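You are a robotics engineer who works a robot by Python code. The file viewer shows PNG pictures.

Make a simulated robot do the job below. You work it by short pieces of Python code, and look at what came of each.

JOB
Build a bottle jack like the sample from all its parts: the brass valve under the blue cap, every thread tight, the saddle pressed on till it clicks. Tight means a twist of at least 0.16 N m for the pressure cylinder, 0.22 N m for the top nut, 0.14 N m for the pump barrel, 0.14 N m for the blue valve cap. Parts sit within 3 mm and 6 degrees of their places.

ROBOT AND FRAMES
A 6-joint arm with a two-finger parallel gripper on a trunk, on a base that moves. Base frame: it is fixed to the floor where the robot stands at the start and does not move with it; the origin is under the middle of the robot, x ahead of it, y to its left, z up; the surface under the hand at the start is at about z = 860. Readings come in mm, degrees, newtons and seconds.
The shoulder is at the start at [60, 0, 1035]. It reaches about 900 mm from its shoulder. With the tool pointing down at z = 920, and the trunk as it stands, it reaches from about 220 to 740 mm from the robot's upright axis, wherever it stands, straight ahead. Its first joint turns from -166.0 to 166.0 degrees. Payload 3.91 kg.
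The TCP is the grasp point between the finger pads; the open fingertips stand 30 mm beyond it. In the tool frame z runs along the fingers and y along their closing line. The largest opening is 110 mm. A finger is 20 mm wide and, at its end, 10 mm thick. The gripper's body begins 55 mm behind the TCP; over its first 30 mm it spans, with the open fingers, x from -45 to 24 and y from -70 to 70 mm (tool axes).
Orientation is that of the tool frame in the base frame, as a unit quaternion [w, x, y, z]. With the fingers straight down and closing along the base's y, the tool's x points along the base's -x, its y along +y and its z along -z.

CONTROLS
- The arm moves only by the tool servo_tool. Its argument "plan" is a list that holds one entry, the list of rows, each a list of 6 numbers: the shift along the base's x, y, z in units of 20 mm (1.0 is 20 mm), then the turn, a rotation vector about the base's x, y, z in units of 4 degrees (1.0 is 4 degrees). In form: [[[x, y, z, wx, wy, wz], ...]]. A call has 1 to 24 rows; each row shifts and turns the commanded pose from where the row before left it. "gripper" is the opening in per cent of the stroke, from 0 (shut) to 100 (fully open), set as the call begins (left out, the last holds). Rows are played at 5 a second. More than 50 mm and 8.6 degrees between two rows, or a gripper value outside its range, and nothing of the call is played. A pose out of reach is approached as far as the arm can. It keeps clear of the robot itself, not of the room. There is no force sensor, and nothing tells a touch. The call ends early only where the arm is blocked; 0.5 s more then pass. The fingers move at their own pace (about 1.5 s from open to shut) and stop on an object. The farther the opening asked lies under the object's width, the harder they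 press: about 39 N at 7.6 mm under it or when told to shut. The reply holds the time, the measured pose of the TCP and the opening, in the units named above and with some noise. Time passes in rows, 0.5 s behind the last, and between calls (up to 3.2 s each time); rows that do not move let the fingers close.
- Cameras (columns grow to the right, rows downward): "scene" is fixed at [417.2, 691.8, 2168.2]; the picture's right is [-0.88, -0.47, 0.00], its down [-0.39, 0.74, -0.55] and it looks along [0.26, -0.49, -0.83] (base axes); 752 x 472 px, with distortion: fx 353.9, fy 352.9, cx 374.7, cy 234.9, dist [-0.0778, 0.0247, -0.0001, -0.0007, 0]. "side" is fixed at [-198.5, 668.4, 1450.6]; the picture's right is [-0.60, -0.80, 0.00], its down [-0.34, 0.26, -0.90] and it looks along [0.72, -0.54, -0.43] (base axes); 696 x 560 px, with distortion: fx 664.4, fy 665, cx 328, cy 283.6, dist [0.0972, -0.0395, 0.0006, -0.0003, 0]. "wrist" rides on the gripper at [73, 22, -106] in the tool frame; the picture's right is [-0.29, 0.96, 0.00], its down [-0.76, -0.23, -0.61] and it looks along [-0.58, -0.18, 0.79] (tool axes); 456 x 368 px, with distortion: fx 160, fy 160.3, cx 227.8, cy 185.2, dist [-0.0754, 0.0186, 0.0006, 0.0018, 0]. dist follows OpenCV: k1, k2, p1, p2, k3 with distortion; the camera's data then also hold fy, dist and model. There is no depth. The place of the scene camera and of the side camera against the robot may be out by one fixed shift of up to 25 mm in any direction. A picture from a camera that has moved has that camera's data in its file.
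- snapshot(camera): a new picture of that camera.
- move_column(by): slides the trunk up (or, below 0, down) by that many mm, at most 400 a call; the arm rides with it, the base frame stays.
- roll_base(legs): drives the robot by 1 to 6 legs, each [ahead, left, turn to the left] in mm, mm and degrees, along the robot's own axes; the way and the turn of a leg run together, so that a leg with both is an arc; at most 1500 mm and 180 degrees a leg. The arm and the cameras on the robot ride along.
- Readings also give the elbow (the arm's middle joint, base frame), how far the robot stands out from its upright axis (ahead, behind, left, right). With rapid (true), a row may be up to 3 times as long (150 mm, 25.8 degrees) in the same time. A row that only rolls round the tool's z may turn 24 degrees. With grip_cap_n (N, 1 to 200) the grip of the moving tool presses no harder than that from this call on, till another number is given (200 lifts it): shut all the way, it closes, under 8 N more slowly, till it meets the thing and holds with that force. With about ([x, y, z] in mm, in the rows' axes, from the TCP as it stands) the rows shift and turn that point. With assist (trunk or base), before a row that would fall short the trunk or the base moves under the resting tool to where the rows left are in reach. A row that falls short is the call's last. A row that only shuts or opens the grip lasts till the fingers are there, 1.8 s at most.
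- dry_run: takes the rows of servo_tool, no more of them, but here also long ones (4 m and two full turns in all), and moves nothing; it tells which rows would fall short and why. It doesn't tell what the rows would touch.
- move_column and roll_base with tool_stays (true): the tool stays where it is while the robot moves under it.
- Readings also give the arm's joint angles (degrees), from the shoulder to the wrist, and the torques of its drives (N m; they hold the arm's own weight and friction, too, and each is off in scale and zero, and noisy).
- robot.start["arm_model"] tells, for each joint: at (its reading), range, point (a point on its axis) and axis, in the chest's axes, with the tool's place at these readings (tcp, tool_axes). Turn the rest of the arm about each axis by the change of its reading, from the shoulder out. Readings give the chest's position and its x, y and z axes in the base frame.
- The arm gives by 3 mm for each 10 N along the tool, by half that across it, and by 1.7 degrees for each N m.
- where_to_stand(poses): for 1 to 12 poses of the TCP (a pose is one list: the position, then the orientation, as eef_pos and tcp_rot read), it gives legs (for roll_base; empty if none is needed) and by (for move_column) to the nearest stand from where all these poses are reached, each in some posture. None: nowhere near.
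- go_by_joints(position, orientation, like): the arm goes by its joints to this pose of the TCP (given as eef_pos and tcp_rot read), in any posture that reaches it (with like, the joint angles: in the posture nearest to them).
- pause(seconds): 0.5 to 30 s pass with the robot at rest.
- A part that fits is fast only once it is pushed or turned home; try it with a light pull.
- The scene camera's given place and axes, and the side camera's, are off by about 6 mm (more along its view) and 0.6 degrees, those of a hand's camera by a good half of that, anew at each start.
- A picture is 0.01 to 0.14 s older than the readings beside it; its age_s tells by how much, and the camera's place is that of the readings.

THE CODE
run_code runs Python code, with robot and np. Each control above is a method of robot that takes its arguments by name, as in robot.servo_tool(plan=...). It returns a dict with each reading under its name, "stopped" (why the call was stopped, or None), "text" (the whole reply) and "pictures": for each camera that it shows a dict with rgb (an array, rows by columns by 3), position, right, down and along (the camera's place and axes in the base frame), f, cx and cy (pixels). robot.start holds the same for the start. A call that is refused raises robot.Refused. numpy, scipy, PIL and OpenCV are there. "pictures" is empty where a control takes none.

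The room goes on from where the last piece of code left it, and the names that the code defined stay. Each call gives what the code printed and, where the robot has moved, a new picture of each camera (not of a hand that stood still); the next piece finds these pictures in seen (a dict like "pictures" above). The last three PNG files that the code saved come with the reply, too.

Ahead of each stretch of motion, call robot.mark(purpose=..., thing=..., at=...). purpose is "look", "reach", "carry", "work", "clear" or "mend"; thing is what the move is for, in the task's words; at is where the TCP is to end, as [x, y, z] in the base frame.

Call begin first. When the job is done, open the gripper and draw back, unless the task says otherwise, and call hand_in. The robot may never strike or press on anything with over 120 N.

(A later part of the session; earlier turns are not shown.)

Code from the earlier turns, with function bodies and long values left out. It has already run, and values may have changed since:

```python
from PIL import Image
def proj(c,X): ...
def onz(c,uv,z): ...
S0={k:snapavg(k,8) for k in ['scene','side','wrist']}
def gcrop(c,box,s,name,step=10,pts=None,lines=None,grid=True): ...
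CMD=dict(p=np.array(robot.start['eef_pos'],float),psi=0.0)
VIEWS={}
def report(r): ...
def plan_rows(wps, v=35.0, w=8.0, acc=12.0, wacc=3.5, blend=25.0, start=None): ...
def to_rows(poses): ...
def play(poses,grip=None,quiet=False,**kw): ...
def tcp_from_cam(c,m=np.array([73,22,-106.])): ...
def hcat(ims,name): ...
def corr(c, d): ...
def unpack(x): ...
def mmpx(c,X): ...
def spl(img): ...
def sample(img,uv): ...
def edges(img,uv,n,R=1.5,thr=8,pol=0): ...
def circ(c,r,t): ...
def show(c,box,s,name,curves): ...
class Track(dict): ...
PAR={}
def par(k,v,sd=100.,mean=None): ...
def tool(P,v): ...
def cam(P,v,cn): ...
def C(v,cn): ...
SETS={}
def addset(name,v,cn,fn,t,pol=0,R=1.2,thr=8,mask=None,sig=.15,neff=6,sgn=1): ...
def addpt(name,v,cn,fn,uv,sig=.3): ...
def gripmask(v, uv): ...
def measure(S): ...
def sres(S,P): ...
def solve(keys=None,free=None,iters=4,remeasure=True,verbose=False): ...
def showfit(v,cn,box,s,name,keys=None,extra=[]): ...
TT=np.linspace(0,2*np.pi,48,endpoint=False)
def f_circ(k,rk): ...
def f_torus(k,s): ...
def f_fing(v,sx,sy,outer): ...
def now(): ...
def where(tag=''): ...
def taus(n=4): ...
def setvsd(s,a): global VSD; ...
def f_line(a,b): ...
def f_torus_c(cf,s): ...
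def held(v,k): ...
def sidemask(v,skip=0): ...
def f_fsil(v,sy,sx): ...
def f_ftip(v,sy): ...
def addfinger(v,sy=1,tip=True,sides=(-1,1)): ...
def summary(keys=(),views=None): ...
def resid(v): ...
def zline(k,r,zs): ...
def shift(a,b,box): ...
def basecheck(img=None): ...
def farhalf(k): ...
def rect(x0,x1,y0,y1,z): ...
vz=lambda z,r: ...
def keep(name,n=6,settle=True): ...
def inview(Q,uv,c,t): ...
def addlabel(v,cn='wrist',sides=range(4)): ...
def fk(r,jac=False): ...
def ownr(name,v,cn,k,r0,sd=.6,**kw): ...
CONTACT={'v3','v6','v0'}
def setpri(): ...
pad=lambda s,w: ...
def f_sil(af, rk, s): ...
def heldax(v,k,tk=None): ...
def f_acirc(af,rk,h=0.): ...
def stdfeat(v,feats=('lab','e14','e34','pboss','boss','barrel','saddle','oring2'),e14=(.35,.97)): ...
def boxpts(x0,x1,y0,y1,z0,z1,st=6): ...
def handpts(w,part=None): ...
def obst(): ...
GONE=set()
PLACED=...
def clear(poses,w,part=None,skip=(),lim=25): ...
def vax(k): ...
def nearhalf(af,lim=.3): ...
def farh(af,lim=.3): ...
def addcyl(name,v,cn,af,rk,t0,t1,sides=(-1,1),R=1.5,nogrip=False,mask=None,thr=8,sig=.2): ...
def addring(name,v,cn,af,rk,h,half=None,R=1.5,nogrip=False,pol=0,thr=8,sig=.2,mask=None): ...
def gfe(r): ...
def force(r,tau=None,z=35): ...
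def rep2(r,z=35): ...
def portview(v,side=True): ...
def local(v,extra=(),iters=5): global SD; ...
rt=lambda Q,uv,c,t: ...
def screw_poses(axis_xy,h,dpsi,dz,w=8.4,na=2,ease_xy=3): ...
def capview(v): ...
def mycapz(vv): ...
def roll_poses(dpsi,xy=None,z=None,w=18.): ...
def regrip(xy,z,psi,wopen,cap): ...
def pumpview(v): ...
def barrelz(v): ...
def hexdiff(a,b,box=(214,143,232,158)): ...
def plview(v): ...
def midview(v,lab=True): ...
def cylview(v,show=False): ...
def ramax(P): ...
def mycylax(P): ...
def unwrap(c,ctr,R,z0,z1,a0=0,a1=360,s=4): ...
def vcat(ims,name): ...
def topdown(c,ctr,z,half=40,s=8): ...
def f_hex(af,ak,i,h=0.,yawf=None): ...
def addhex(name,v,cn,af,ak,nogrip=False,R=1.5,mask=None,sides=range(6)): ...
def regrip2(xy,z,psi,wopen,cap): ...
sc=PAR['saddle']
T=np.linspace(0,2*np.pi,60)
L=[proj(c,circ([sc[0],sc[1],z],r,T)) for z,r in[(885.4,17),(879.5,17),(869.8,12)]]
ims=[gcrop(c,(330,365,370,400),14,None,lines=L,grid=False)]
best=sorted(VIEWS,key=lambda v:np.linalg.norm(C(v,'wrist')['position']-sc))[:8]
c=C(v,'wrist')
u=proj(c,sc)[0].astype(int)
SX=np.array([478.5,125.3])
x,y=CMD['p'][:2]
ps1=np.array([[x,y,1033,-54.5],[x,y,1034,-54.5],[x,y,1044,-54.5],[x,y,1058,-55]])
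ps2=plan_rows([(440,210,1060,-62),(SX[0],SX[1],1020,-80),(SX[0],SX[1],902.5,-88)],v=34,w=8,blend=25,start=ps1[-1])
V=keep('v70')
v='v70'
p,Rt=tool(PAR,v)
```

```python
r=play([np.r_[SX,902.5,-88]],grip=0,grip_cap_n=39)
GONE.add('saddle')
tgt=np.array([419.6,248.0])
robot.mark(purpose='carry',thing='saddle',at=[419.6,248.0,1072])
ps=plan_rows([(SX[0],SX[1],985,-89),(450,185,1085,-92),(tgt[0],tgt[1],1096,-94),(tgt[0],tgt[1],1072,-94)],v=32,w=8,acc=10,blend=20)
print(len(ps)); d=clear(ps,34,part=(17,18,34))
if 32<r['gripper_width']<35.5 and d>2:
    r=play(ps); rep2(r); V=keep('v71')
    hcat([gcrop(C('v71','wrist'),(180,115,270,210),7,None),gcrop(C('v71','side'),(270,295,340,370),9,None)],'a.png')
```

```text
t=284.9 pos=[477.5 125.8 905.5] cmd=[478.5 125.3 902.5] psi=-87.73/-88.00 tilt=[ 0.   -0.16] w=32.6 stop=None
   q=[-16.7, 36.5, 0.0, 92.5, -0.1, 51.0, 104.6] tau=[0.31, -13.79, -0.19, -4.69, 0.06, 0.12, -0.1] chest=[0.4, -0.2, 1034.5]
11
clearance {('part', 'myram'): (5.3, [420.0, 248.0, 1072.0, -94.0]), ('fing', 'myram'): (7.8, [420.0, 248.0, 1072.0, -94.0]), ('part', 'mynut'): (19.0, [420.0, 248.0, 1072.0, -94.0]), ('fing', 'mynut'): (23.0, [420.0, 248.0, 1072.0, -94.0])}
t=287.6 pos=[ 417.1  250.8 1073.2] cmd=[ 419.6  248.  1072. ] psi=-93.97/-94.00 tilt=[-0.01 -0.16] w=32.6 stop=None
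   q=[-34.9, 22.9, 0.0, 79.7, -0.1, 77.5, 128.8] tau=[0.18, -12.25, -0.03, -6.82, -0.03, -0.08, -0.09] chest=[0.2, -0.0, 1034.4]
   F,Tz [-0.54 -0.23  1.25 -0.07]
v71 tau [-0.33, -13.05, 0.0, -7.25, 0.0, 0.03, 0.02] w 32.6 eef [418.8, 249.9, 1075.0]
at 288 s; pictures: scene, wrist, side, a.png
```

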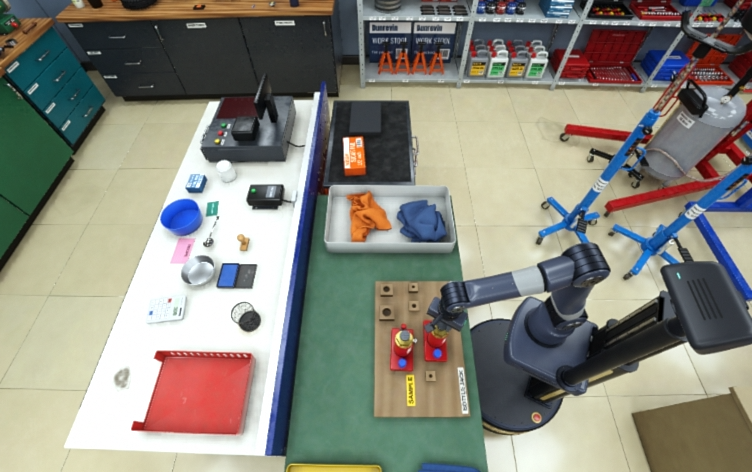

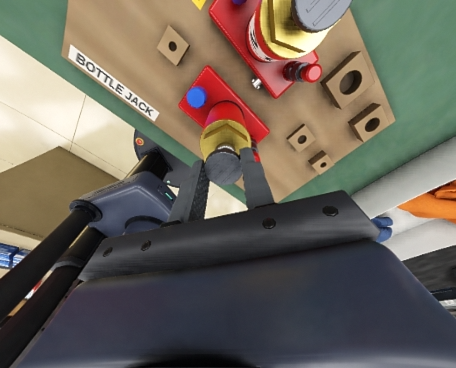

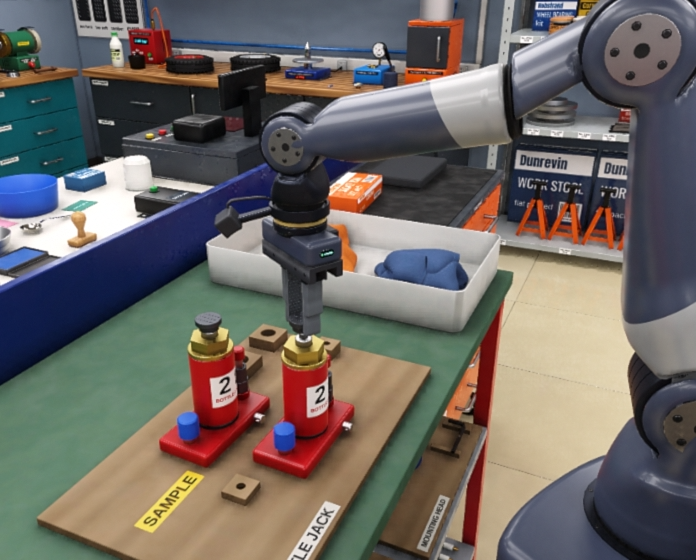

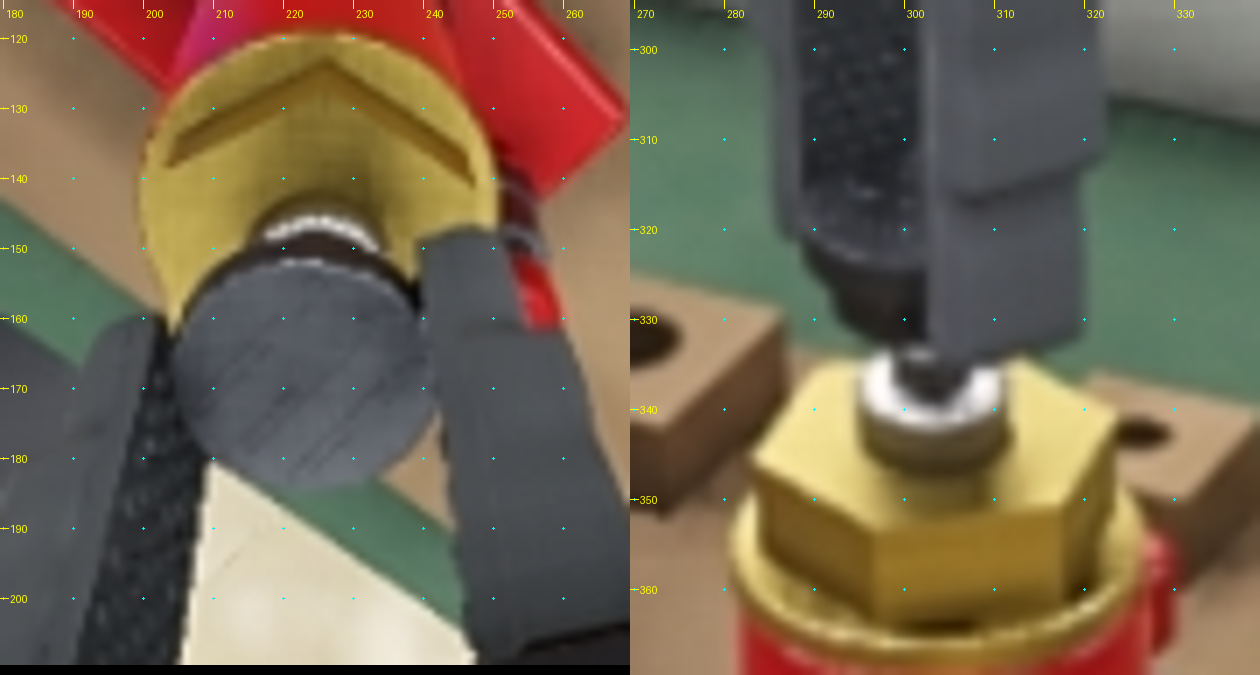

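```python
v='v71'; tool(PAR,v); addlabel(v)
addset('edge14',v,'wrist',f_line('c1','c4'),np.linspace(.4,.95,25),R=2,mask=inview); addset('edge12',v,'wrist',f_line('c1','c2'),np.linspace(.4,.97,20),R=2,mask=inview)
addset('vhole',v,'wrist',f_circ('vhole','vhole_r'),TT,pol=1,R=2,mask=inview); addset('bhole',v,'wrist',f_circ('bhole','bhole_r'),TT,pol=1,R=2,mask=inview)
p,Rt=tool(PAR,v); addfinger(v,sy=int(np.sign((C(v,'side')['position']-p)@Rt[:,1])))
local(v); summary([],[v])
par('mynut',[418.6,248.5,1018.3],[.7,.7,1.]); par('mynut_a',-1.45-178.4-54.3+240,2.); mnax=vax('mynut')
addhex('mn',v,'side',mnax,'mynut_a',R=1.5); addring('mn_fl',v,'side',mnax,'fl_R','fl_h',half='near',pol=-1,R=1.5,sig=.4)
par('fl_R2',29.3,1.); addring('mn_fl',v,'wrist',mnax,'fl_R2','fl_h',half='near',R=2,sig=.25,nogrip=True)
addhex('mn',v,'wrist',mnax,'mynut_a',R=1.5,nogrip=True,sides=(0,1))
for i in (0,1): SETS[(f'mn{i}',v,'wrist')]['pol']=0
par('myram2',[418.6,248.5,1034.5],[.7,.7,.4]); mr2=vax('myram2')
addring('mr2_peg','v69','side',mr2,'peg_r',.5,pol=-1,R=1.5,sig=.3); addring('mr2_shl','v69','side',mr2,'ram_rs','ram_sh',pol=-1,R=1.5,sig=.3,half='near')
addring('mr2_shl',v,'wrist',mr2,'ram_rs','ram_sh',pol=-1,R=1.5,sig=.3,half='near',nogrip=True,mask=lambda Q,uv,c,t:abs(uv[:,0]-225)<8)
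par('h_sad',[0,0,18.2],[.5,.4,.6]); par('t_sad',[0,0],[.7,.3]); ax=heldax(v,'h_sad','t_sad'); par('sad_r',16.6,.3); par('neck_r',12.,.5); par('sad_H',15.6,.5); par('head_R',17.,.3)
addring('hs',v,'wrist',ax,'sad_r',0.,R=1.5,sig=.25,nogrip=True,mask=lambda Q,uv,c,t:(uv[:,1]<157)|((uv[:,1]>178)&(uv[:,0]>212)))
addcyl('hs',v,'side',ax,'head_R',1,5,R=1.5,mask=lambda Q,uv,c,t:uv[:,0]<300)
addring('hs_b',v,'side',ax,'neck_r','sad_H',half='near',pol=1,R=1.5,sig=.3,mask=lambda Q,uv,c,t:uv[:,0]<298)
setpri(); SD=solve([k for k in SETS if k[1]==v or k[0][:3]=='mr2'],free={'pose_'+v,'mynut','mynut_a','fl_R2','myram2','h_sad','t_sad','sad_r'},iters=6)
summary(['mynut','mynut_a','fl_R2','myram2','h_sad','t_sad','sad_r'],[v]); a,u=ax(PAR); print('top',a,'bottom',a+15.6*u)
hcat([showfit(v,'wrist',(180,110,270,205),7,None),showfit(v,'side',(270,295,340,370),9,None)],'a.png')
```

```text
v71 fit [ 418.09  249.6  1074.07] fit-cmd [-1.51  1.6   2.07] dpsi 0.06 tilt [ 0.05 -0.08] cam-cmd [-1.57  0.81  1.06] eef-cmd [-0.8  1.9  3. ]
mynut [ 418.49  248.26 1017.99] [0.17 0.15 0.16]
mynut_a [5.81] [0.67]
fl_R2 [29.35] [0.17]
myram2 [ 418.62  248.76 1034.51] [0.29 0.25 0.23]
h_sad [ 0.51 -0.02 18.61] [0.18 0.19 0.28]
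t_sad [ 0.01 -0.03] [0.65 0.3 ]
sad_r [16.77] [0.13]
v71 fit [ 418.07  249.84 1074.02] fit-cmd [-1.53  1.84  2.02] dpsi 0.07 tilt [ 0.05 -0.13] cam-cmd [-1.57  0.81  1.06] eef-cmd [-0.8  1.9  3. ]
top [ 418.09  250.31 1055.4 ] bottom [ 418.1   250.28 1039.8 ]
at 288 s; pictures: a.png
```

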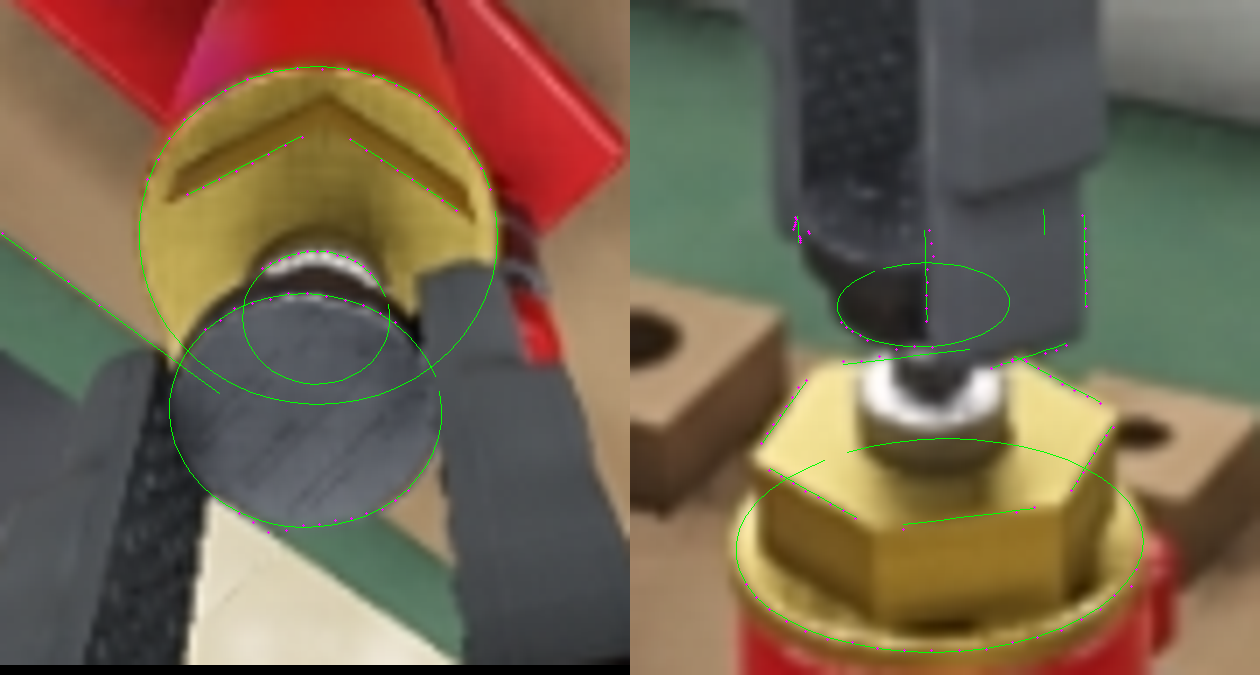

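```python
x,y=CMD['p'][0]+.4,CMD['p'][1]-1.5
robot.mark(purpose='carry',thing='saddle',at=[round(x,1),round(y,1),1063])
r=play([[x,y,z,-94] for z in(1071,1069,1066,1063.5,1062.5)]); rep2(r); where()
def sadview(v):
    CONTACT.add(v); tool(PAR,v); addlabel(v)
    addset('edge14',v,'wrist',f_line('c1','c4'),np.linspace(.4,.95,25),R=2,mask=inview); addset('edge12',v,'wrist',f_line('c1','c2'),np.linspace(.4,.97,20),R=2,mask=inview)
    addset('vhole',v,'wrist',f_circ('vhole','vhole_r'),TT,pol=1,R=2,mask=inview); addset('bhole',v,'wrist',f_circ('bhole','bhole_r'),TT,pol=1,R=2,mask=inview)
    p,Rt=tool(PAR,v); addfinger(v,sy=int(np.sign((C(v,'side')['position']-p)@Rt[:,1])))
    addring('mn_fl',v,'wrist',mnax,'fl_R2','fl_h',half='near',R=2,sig=.25,nogrip=True)
    h='hs'+v; par(h,PAR['h_sad'],[.3,.3,1.5]); ax=heldax(v,h)
    addring('hs',v,'wrist',ax,'sad_r',0.,R=1.5,sig=.25,nogrip=True,mask=lambda Q,uv,c,t:(uv[:,1]<158)|((uv[:,1]>178)&(uv[:,0]>212)))
    local(v,extra={h}); summary([h],[v]); a,u=ax(PAR); print('top',a,'bottom',a+15.6*u, 'slip px',shift(VIEWS['v71']['wrist']['rgb'],VIEWS[v]['wrist']['rgb'],(210,150,238,178)))
V=keep('v72',settle=False); sadview('v72')
hcat([gcrop(C('v72','wrist'),(180,115,270,210),7,None),gcrop(C('v72','side'),(270,295,340,370),9,None)],'a.png')
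```

```text
t=289.4 pos=[ 418.3  247.7 1064.7] cmd=[ 420.   246.5 1062.5] psi=-93.97/-94.00 tilt=[-0.01 -0.16] w=32.6 stop=None
   q=[-34.6, 23.1, 0.0, 81.0, -0.1, 75.9, 128.5] tau=[0.27, -12.25, 0.12, -6.92, 0.03, -0.01, -0.08] chest=[0.2, -0.0, 1034.4]
   F,Tz [-0.23 -0.24  0.87 -0.05]
 true [ 418.71  246.74 1063.12] err [-1.29  0.24  0.62] psi -93.87 tilt [-0.03 -0.13]
v72 tau [0.27, -12.25, 0.12, -6.92, 0.03, -0.01, -0.08] w 32.6 eef [418.3, 247.7, 1064.7]
hsv72 [ 0.41  0.01 18.9 ] [0.24 0.18 0.47]
v72 fit [ 418.25  247.3  1064.34] fit-cmd [-1.75  0.8   1.84] dpsi 0.08 tilt [ 0.06 -0.08] cam-cmd [-1.22  0.11  0.57] eef-cmd [-1.7  1.2  2.2]
top [ 418.31  247.69 1045.44] bottom [ 418.33  247.66 1029.84] slip px [0.01 0.  ]
at 289 s; pictures: scene, wrist, side, a.png
```

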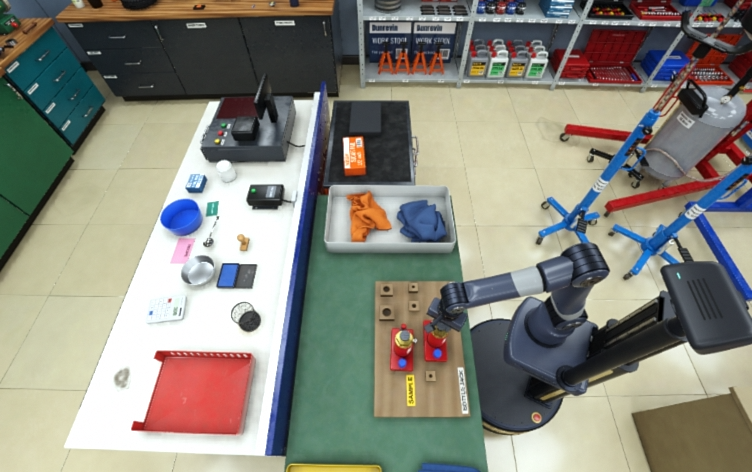

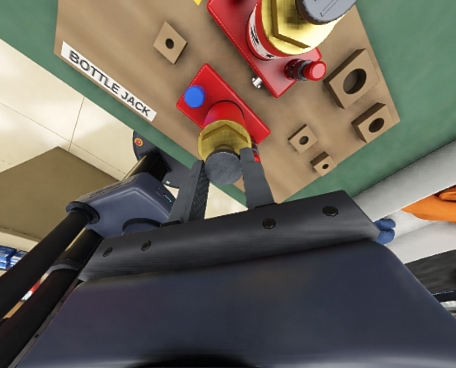

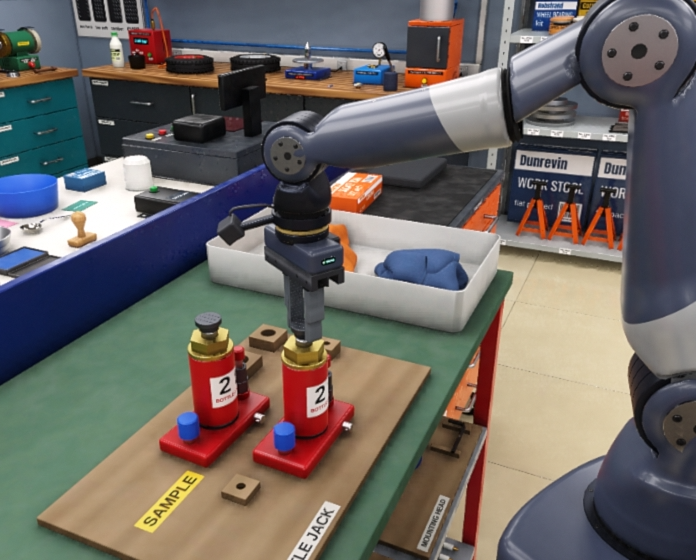

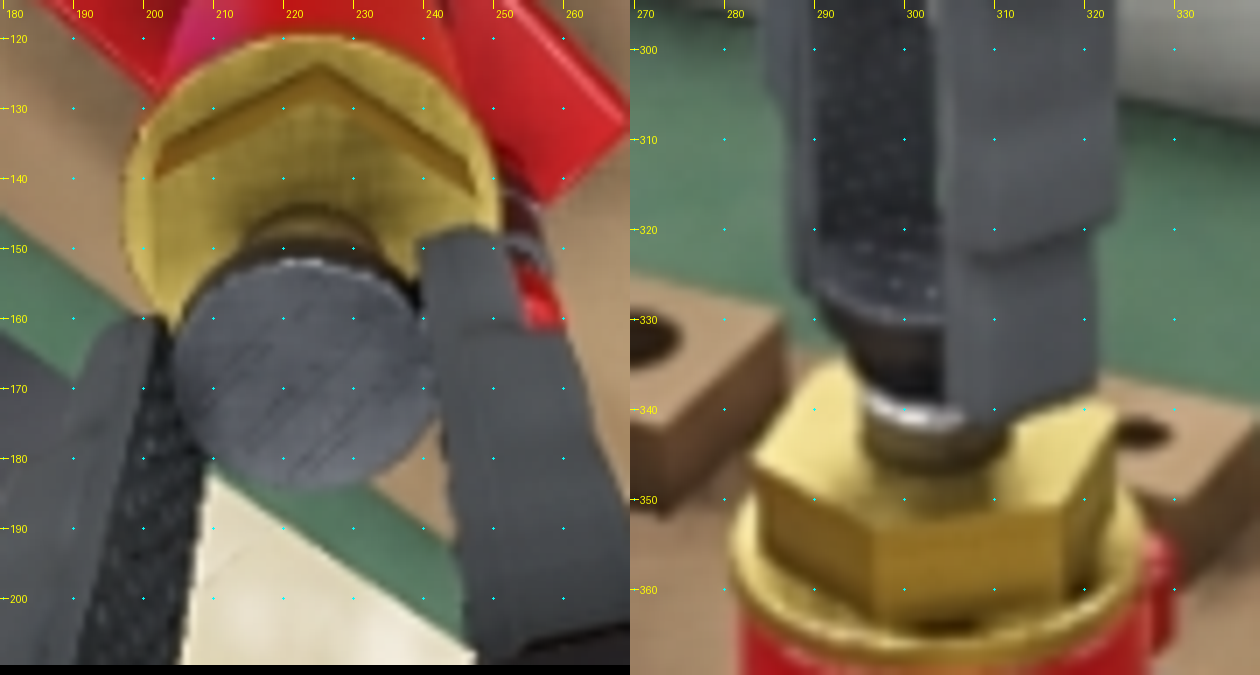

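```python
x,y=CMD['p'][0]+.1,CMD['p'][1]+.6
robot.mark(purpose='work',thing='saddle',at=[round(x,1),round(y,1),1050])
r=play([[x,y,z,-94] for z in(1060.5,1058,1055.5,1053,1051,1050)]); rep2(r); where()
V=keep('v73',settle=False); sadview('v73'); basecheck(V['side']['rgb'])
hcat([gcrop(C('v73','wrist'),(180,115,270,210),7,None),gcrop(C('v73','side'),(270,295,340,370),9,None)],'a.png')
print(r['text'][:900])
```

```text
t=290.6 pos=[ 417.7  247.6 1063. ] cmd=[ 420.1  247.1 1050. ] psi=-93.89/-94.00 tilt=[0.08 0.08] w=32.6 stop=None
   q=[-34.6, 23.5, 0.0, 81.1, 0.0, 75.3, 128.5] tau=[0.35, -2.56, 0.11, -0.03, -0.05, -0.4, -0.04] chest=[-0.7, 0.4, 1035.7]
   F,Tz [-1.75 -0.89 23.8  -0.01]
 true [ 418.34  248.36 1062.02] err [-1.76  1.26 12.02] psi -93.82 tilt [0.12 0.06]
v73 tau [0.35, -2.56, 0.11, -0.03, -0.05, -0.4, -0.04] w 32.6 eef [417.7, 247.6, 1063.0]
hsv73 [ 0.45  0.02 18.75] [0.24 0.18 0.45]
v73 fit [ 418.55  247.54 1061.62] fit-cmd [-1.55  0.44 11.62] dpsi 0.08 tilt [0.19 0.1 ] cam-cmd [-1.69  1.14 11.97] eef-cmd [-2.4  0.5 13. ]
top [ 418.66  248.01 1042.87] bottom [ 418.71  248.04 1027.27] slip px [-0.    0.01]
{'port': (13.12, 5.63), 'corner1': (-1.01, -0.39), 'corner2': (-1.52, 0.08), 'knob': (-0.25, 0.34), 'corner3': (0.14, 0.42), 'scap': (-0.11, 0.04), 'saddle': (1.73, 18.41)}
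t: 290.6
eef_pos: [417.7, 247.6, 1063.0]
tcp_rot: [0.0, 0.731, 0.683, 0.001]
gripper_width: 32.6
joint angles: [-34.6, 23.5, 0.0, 81.1, 0.0, 75.3, 128.5]
joint torques: [0.35, -2.56, 0.11, -0.03, -0.05, -0.4, -0.04]
elbow: [157.1, 66.6, 1379.6]
joints allow a turn about the tool's z of: [40.0, -300.0]
trunk travel left (down, up): [-475.0, 115.0]
robot x, y, heading: [3.8, 0.8, 0.2]
stands out: [476.0, 296.0, 345.0, 296.0]
chest position: [-0.7, 0.4, 1035.7]
chest axes: [[1.0, 0.0, 0.0004], [0.0, 1.0, -0.0005], [-0.0004, 0.0005, 1.0]]
at 291 s; pictures: scene, wrist, side, a.png
```

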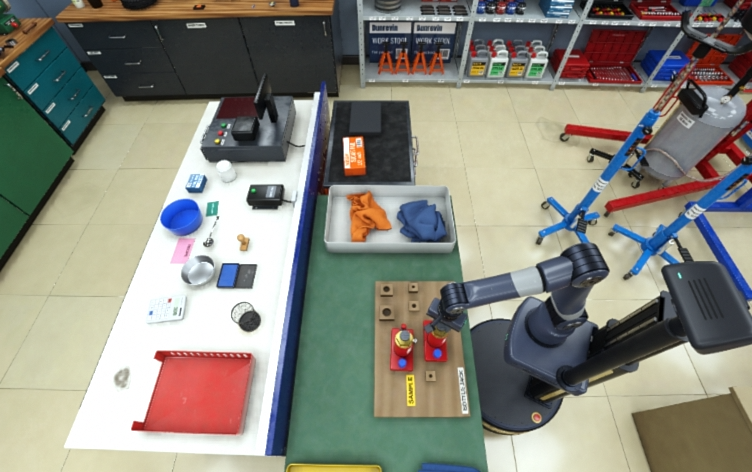

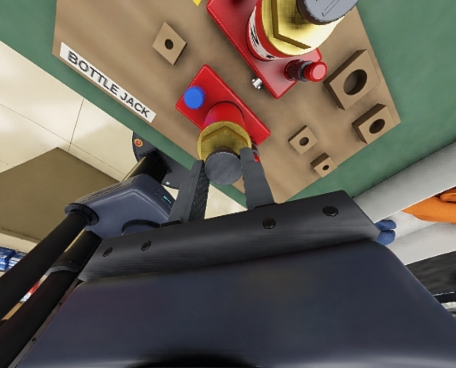

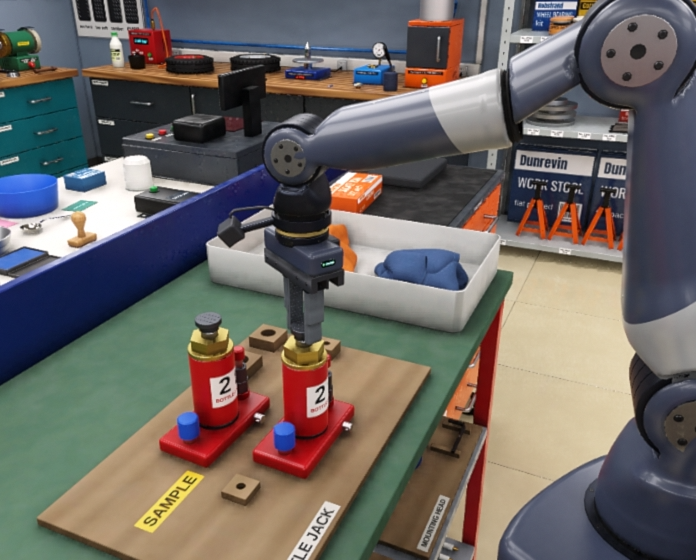

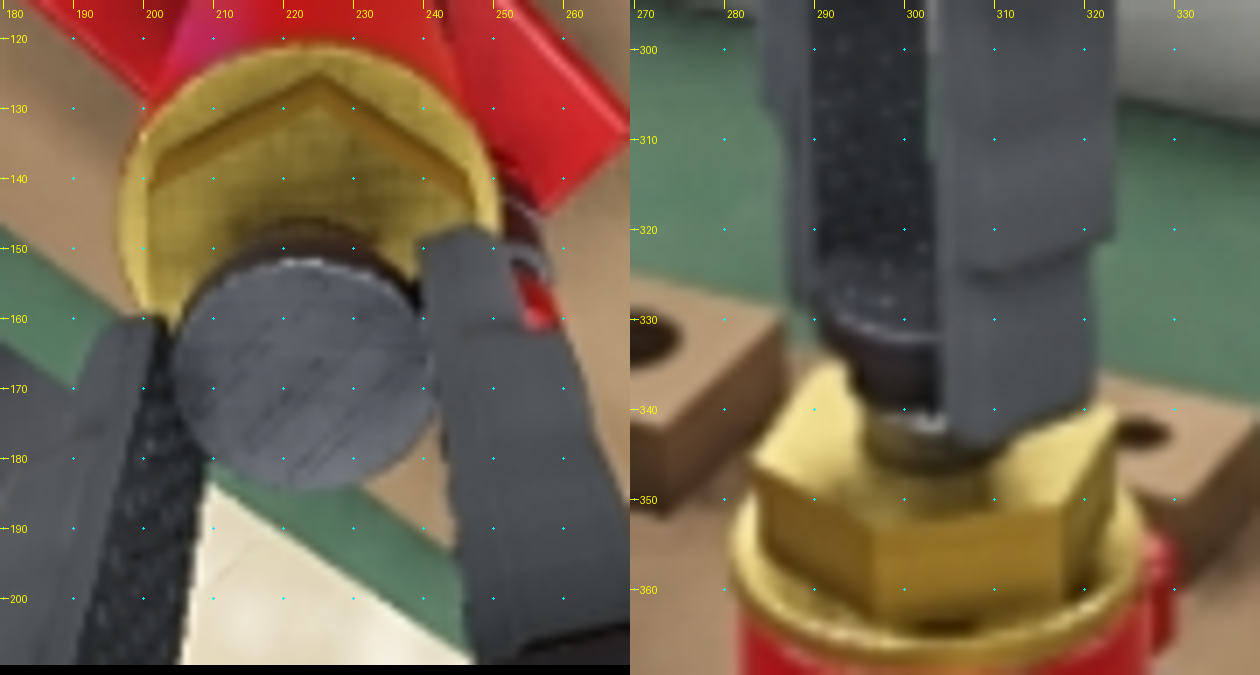

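```python
sc=PAR['s_saddle']
par('snut',[sc[0],sc[1],1019.],2.); snax=vax('snut'); par('ssad',sc,2.); ssax=vax('ssad')
c=C('v71','side'); X=onz(c,[(206.3,344.6)],1019.)[0]; a0=np.degrees(np.arctan2(X[1]-sc[1],X[0]-sc[0]))%60; par('snut_a',a0,5.); print(a0)
for v,cn in[('v71','side'),('v0','side'),('v69','wrist'),('v68','wrist'),('v71','wrist')]:
    if cn=='wrist' and not any(k[1]==v and k[0]=='lab1' for k in SETS):
        CONTACT.add(v); tool(PAR,v); addlabel(v); addset('vhole',v,'wrist',f_circ('vhole','vhole_r'),TT,pol=1,R=2,mask=inview)
        addset('edge14',v,'wrist',f_line('c1','c4'),np.linspace(.3,.95,25),R=2,mask=inview); addset('edge23',v,'wrist',f_line('c2','c3'),np.linspace(.1,.9,25),R=2,mask=inview)
        par('h'+v,[0,0,16],[.5,.5,1.5]); addring('mn_fl',v,'wrist',mnax,'fl_R2','fl_h',half='near',R=2,sig=.25,nogrip=True); local(v)
    cc=C(v,cn)
    def notsad(Q,uv,c,t):
        # drop points hidden by the saddle
        d=np.array(c['position'])-Q; out=np.ones(len(Q),bool)
        for z,rr in[(1027,14),(1037,18.5),(1043,18.5)]:
            q=Q+d*((z-Q[:,2])/d[:,2])[:,None]; out&=np.hypot(q[:,0]-sc[0],q[:,1]-sc[1])>rr
        return out&(inview(Q,uv,c,t) if c['rgb'].shape[1]==456 else True)
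    addhex('sn',v,cn,snax,'snut_a',R=2,mask=notsad); addring('ss',v,cn,ssax,'sad_r',0.,R=2,sig=.25,mask=inview if cn=='wrist' else None,half='near',pol=-1)
SD=solve([k for k in SETS if k[0][:2] in('sn','ss')],free={'snut','snut_a','ssad'},iters=6)
for k in SD: print(k,PAR[k],SD[k])
print('sample saddle top over nut top',PAR['ssad'][2]-PAR['snut'][2],'mine',heldax('v73','hsv73')(PAR)[0][2]-PAR['mynut'][2])
hcat([showfit('v71','side',(180,305,240,370),9,None),showfit('v69','wrist',(320,55,456,165),6,None)],'a.png')
```

```text
23.87991332633601
snut [ 511.01  332.87 1018.72] [0.08 0.04 0.08]
snut_a [23.56] [0.29]
ssad [ 510.9   333.09 1043.58] [0.18 0.09 0.19]
sample saddle top over nut top 24.862470231429484 mine 24.877543622137182
at 291 s; pictures: a.png
```

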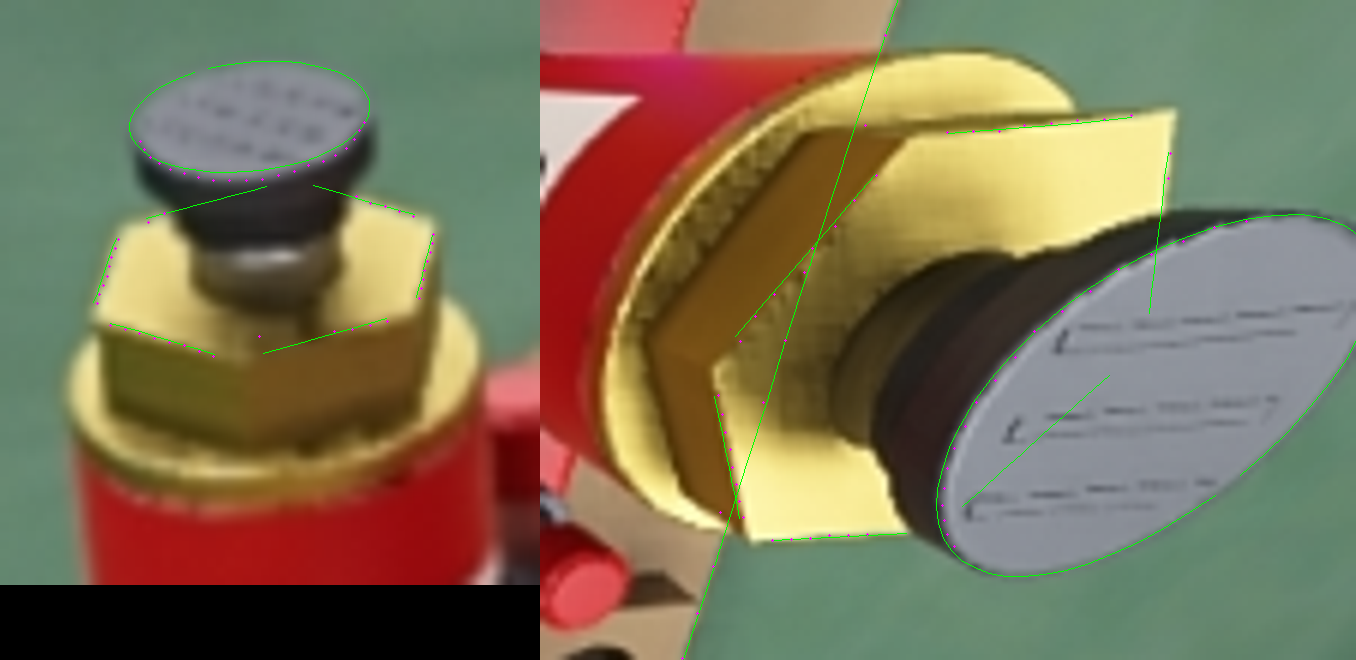

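```python
robot.mark(purpose='work',thing='saddle',at=[round(x,1),round(y,1),1066.5])
r=play([[x,y,z,-94] for z in(1054,1059,1063,1065.5,1066.5)]); rep2(r); where()
V=keep('v74',settle=False)
hcat([gcrop(C(v,'side'),(280,310,330,360),10,None) for v in('v72','v73','v74')],'a.png')
print('hand shift',shift(VIEWS['v73']['side']['rgb'],V['side']['rgb'],(270,240,335,280)),'nut shift',shift(VIEWS['v73']['side']['rgb'],V['side']['rgb'],(283,350,325,368)))
```

```text
t=291.9 pos=[ 417.6  247.4 1066.8] cmd=[ 420.1  247.1 1066.5] psi=-93.97/-94.00 tilt=[-0.01 -0.16] w=32.6 stop=None
   q=[-34.5, 23.0, 0.0, 80.7, 0.0, 76.3, 128.4] tau=[0.29, -14.59, -0.14, -8.6, -0.25, 0.12, -0.03] chest=[0.2, 1.7, 1035.3]
   F,Tz [-0.38  0.91 -4.73 -0.01]
 true [ 418.82  248.06 1065.85] err [-1.28  0.96 -0.65] psi -93.83 tilt [-0.1  -0.05]
v74 tau [0.29, -14.59, -0.14, -8.6, -0.25, 0.12, -0.03] w 32.6 eef [417.6, 247.4, 1066.8]
hand shift [-0.28 -4.07] nut shift [ 0.02 -0.04]
at 292 s; pictures: scene, wrist, side, a.png
```

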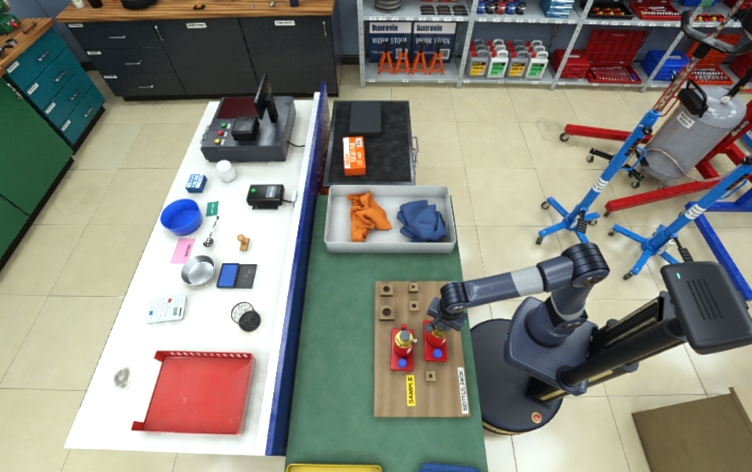

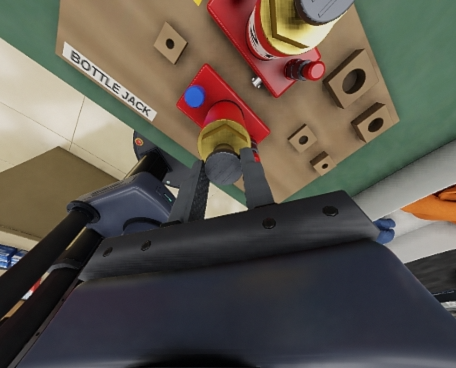

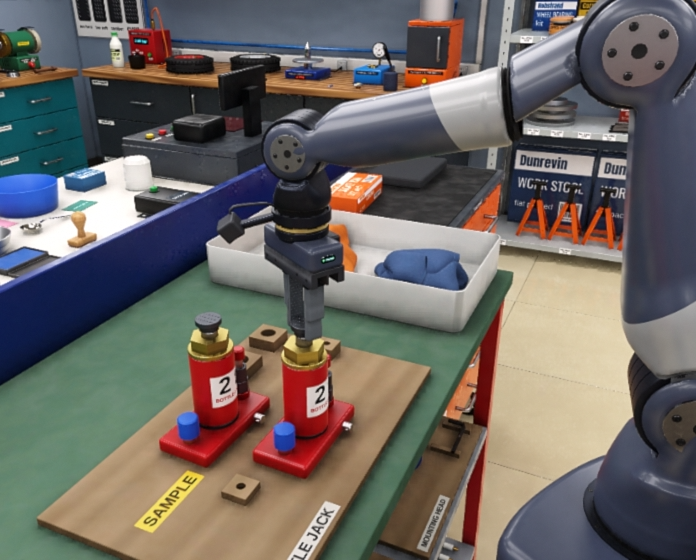

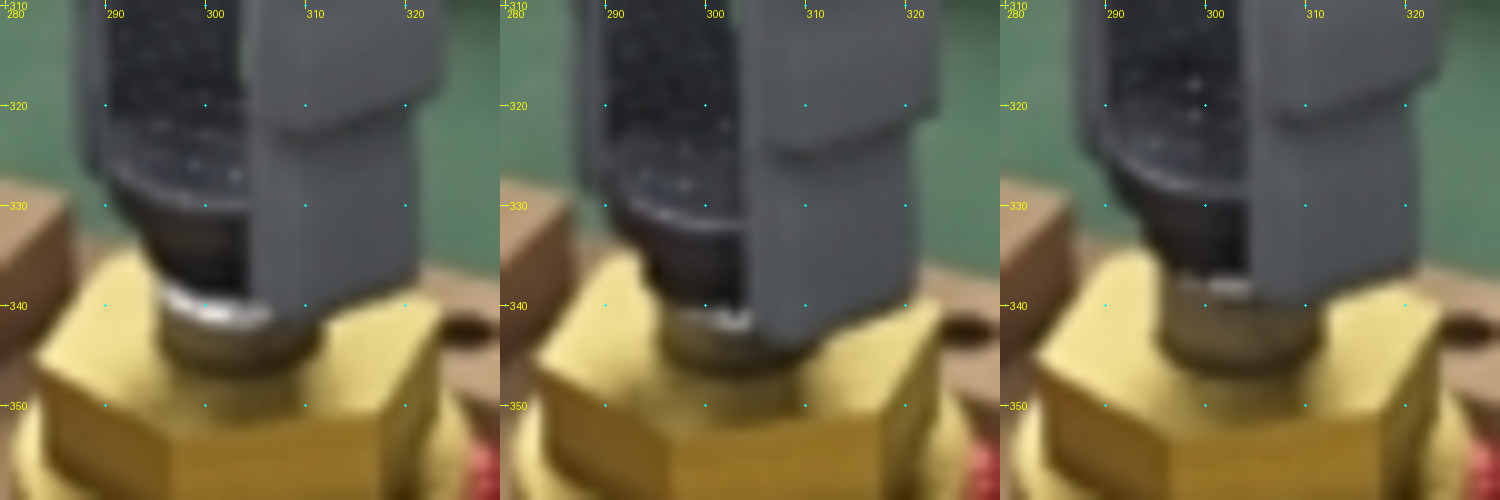

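```python
robot.mark(purpose='work',thing='saddle',at=[round(x,1),round(y,1),1057])
r=play([[x,y,z,-94] for z in(1063.5,1060,1057.5,1057)]); rep2(r); where()
robot.mark(purpose='clear',thing='saddle',at=[400,170,1170])
ps=np.vstack([[[x,y,1058.5,-94],[x,y,1060,-94]],plan_rows([(x,y,1110,-94),(400,170,1170,-94)],v=30,acc=10,blend=25,start=(x,y,1060,-94))])
r=play(ps,grip=70)
V=keep('v75'); basecheck(V['side']['rgb'])
gcrop(C('v75','side'),(150,295,370,490),5,'a.png',grid=False)
gcrop(C('v75','wrist'),(120,0,330,170),5,'b.png',grid=False)
```

```text
t=292.9 pos=[ 417.7  247.  1062.6] cmd=[ 420.1  247.1 1057. ] psi=-93.89/-94.00 tilt=[ 0.07 -0.25] w=32.6 stop=None
   q=[-34.6, 23.4, 0.0, 81.1, -0.1, 75.5, 128.6] tau=[-0.88, -10.09, 0.13, -5.8, 0.0, -0.11, 0.0] chest=[-0.3, 1.3, 1035.5]
   F,Tz [-0.45 -0.76  5.45  0.01]
 true [ 418.69  248.14 1061.3 ] err [-1.41  1.04  4.3 ] psi -93.82 tilt [-0.02 -0.11]
t=295.2 pos=[ 397.7  170.2 1172.8] cmd=[ 400.  170. 1170.] psi=-93.89/-94.00 tilt=[ 0.07 -0.25] w=70.6 stop=None
   q=[-26.5, 11.2, 0.0, 77.1, -0.1, 91.6, 120.5] tau=[-0.5, -8.75, -0.22, -7.75, -0.08, 0.12, 0.03] chest=[-0.2, 1.3, 1035.3]
v75 tau [-0.19, -8.42, 0.06, -7.51, 0.04, 0.01, 0.01] w 70.6 eef [397.7, 170.4, 1172.7]
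{'port': (13.07, 5.57), 'corner1': (-0.98, -0.39), 'corner2': (-1.56, 0.01), 'knob': (-0.26, 0.31), 'corner3': (0.13, 0.41), 'scap': (-0.11, 0.05), 'saddle': (1.74, 18.39)}
at 296 s; pictures: scene, wrist, side, a.png, b.png
```

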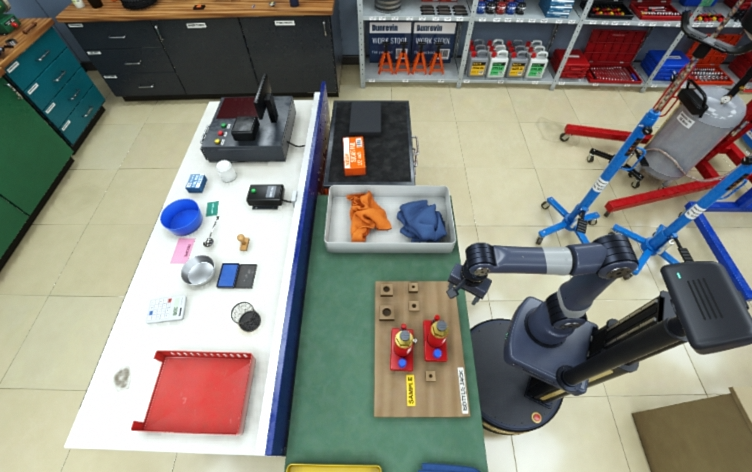

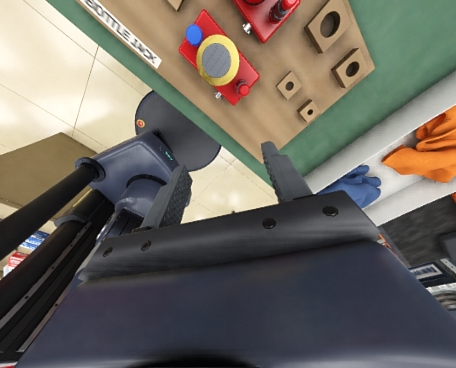

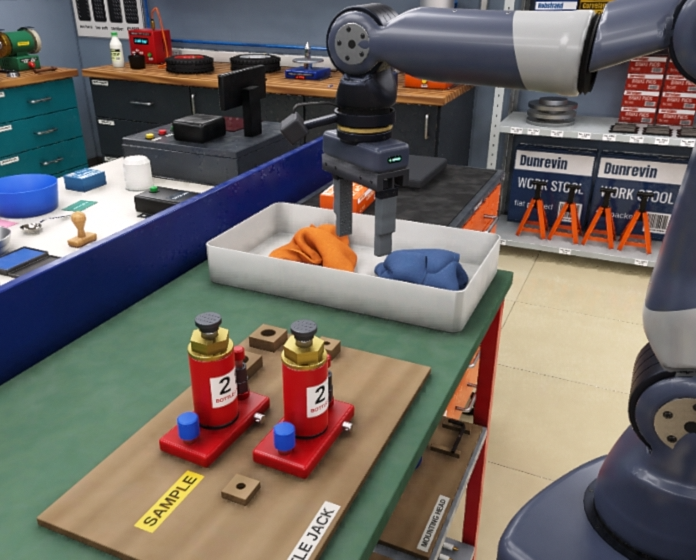

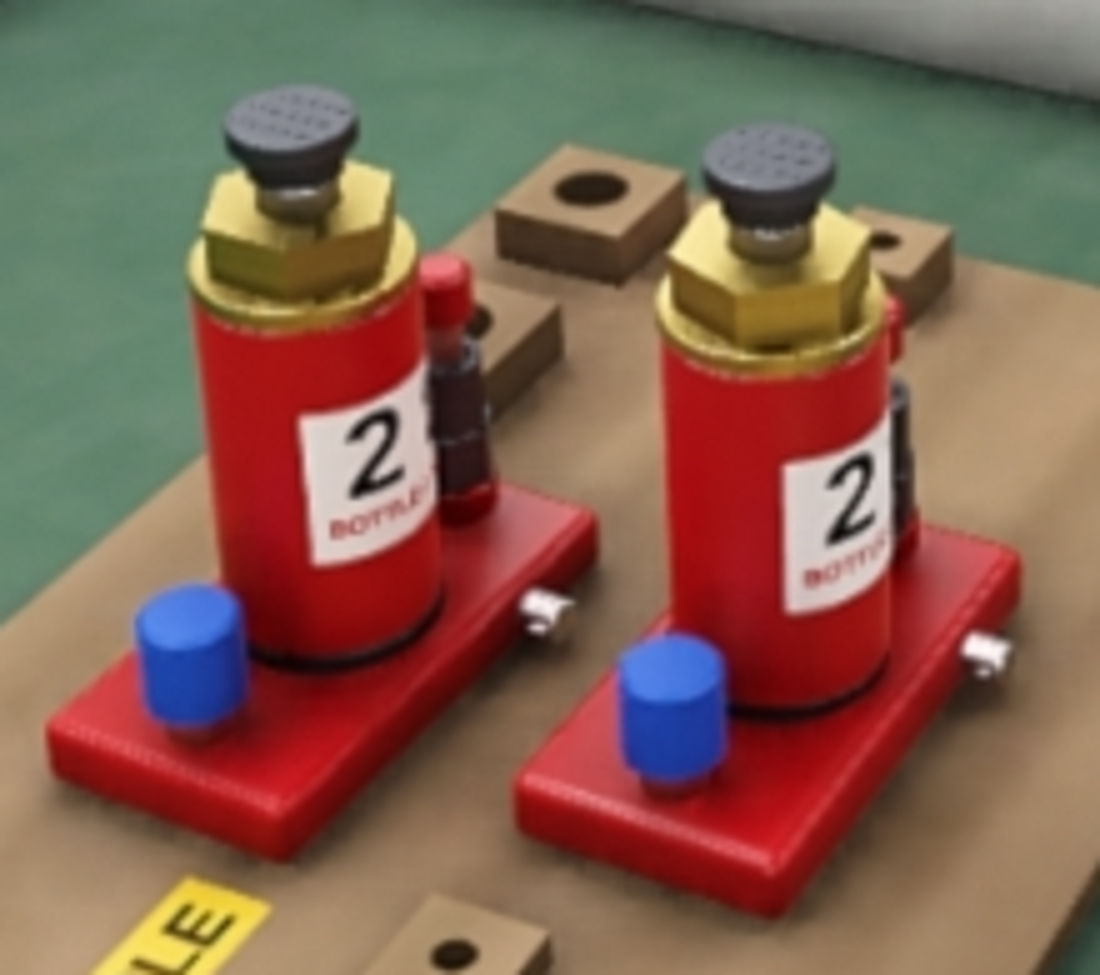

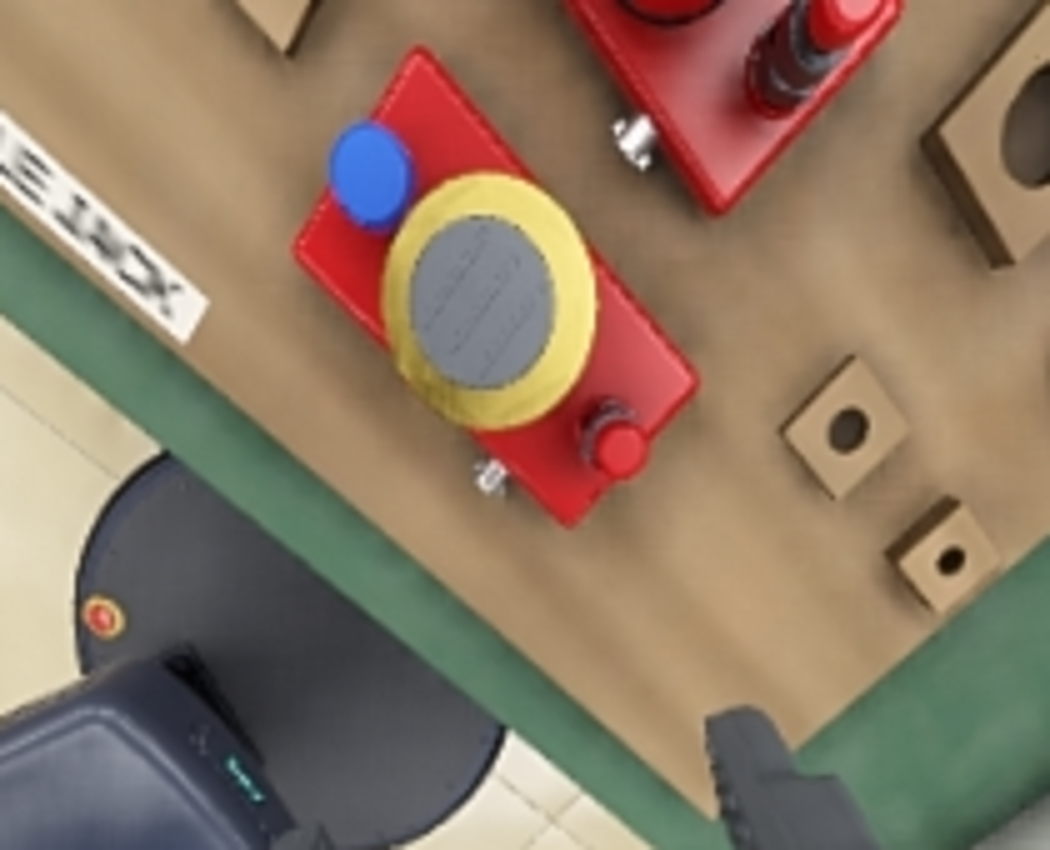

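```python
v='v75'; par('msad',[418.6,248.4,1042.8],[.4,.4,2]); par('ssad2',[511,333,1043.],[.4,.4,2])
addring('fin_m',v,'side',vax('msad'),'sad_r',0.,half='near',pol=-1,R=1.5); addring('fin_s',v,'side',vax('ssad2'),'sad_r',0.,half='near',pol=-1,R=1.5)
solve([k for k in SETS if k[0][:4]=='fin_'],free={'msad','ssad2'}); print(PAR['msad'],PAR['ssad2'])
for cn in('scene','side'):
    A=S0[cn]['rgb'].astype(float); B=VIEWS[v][cn]['rgb'].astype(float); B*=A.mean()/B.mean()
    D=np.abs(A-B).max(-1); o=np.hstack([A,np.repeat((D*3).clip(0,255)[...,None],3,-1)]).astype(np.uint8); Image.fromarray(o).save(cn+'_d.png')
```

```text
[ 418.55  248.32 1042.6 ] [ 510.97  332.95 1042.55]
at 296 s; pictures: scene_d.png, side_d.png
```

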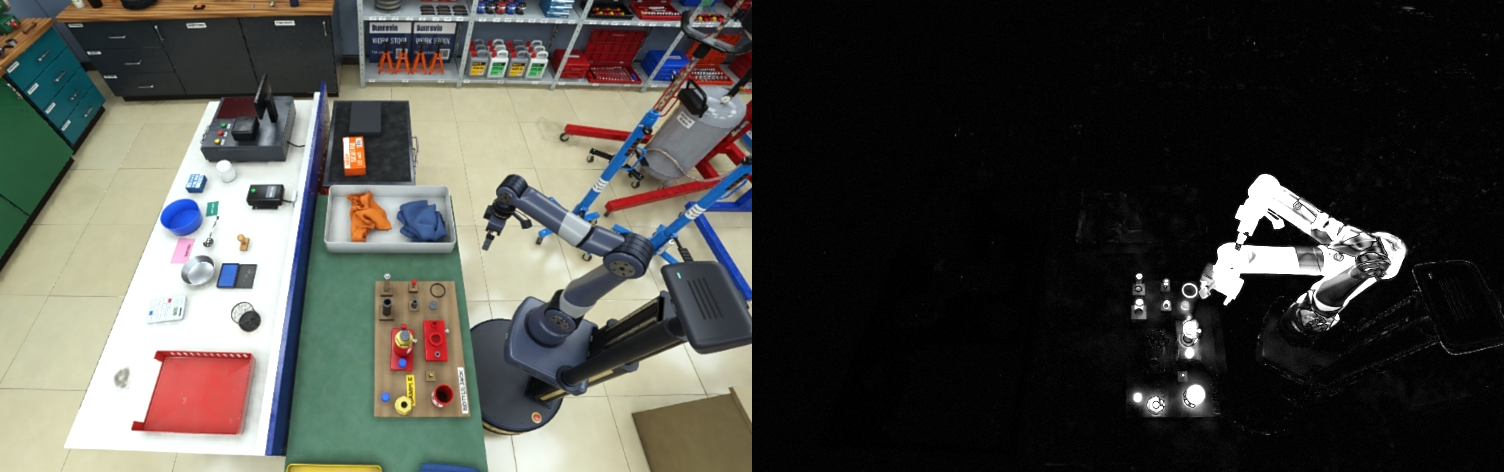

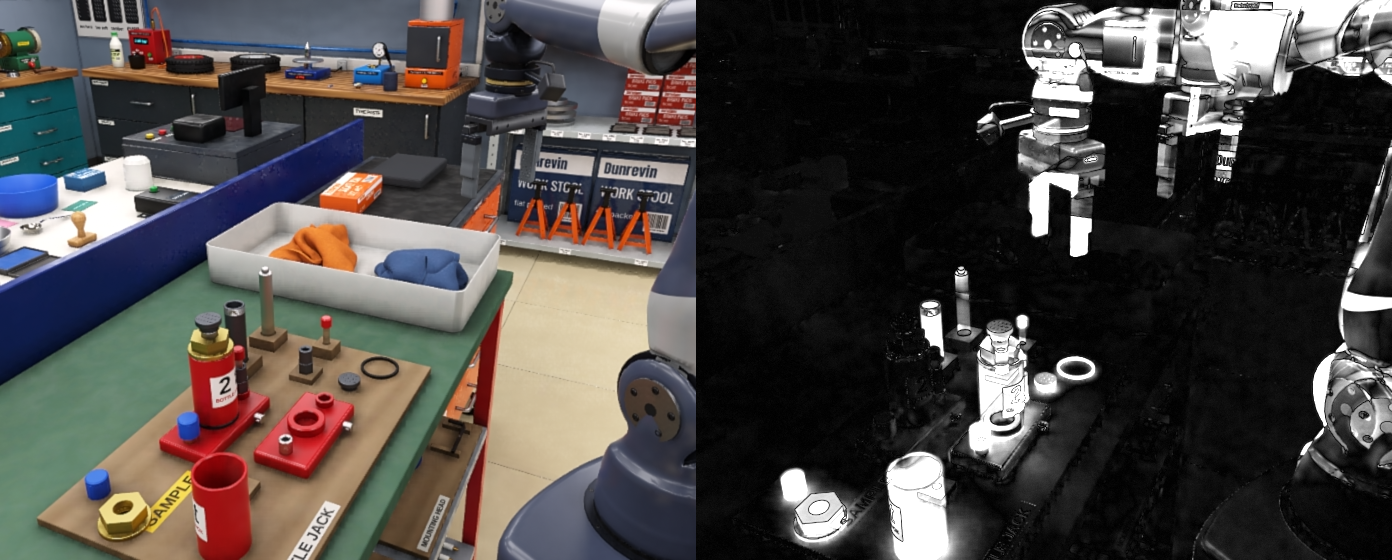

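Request:
hand_in()

```text
Handed in.
```

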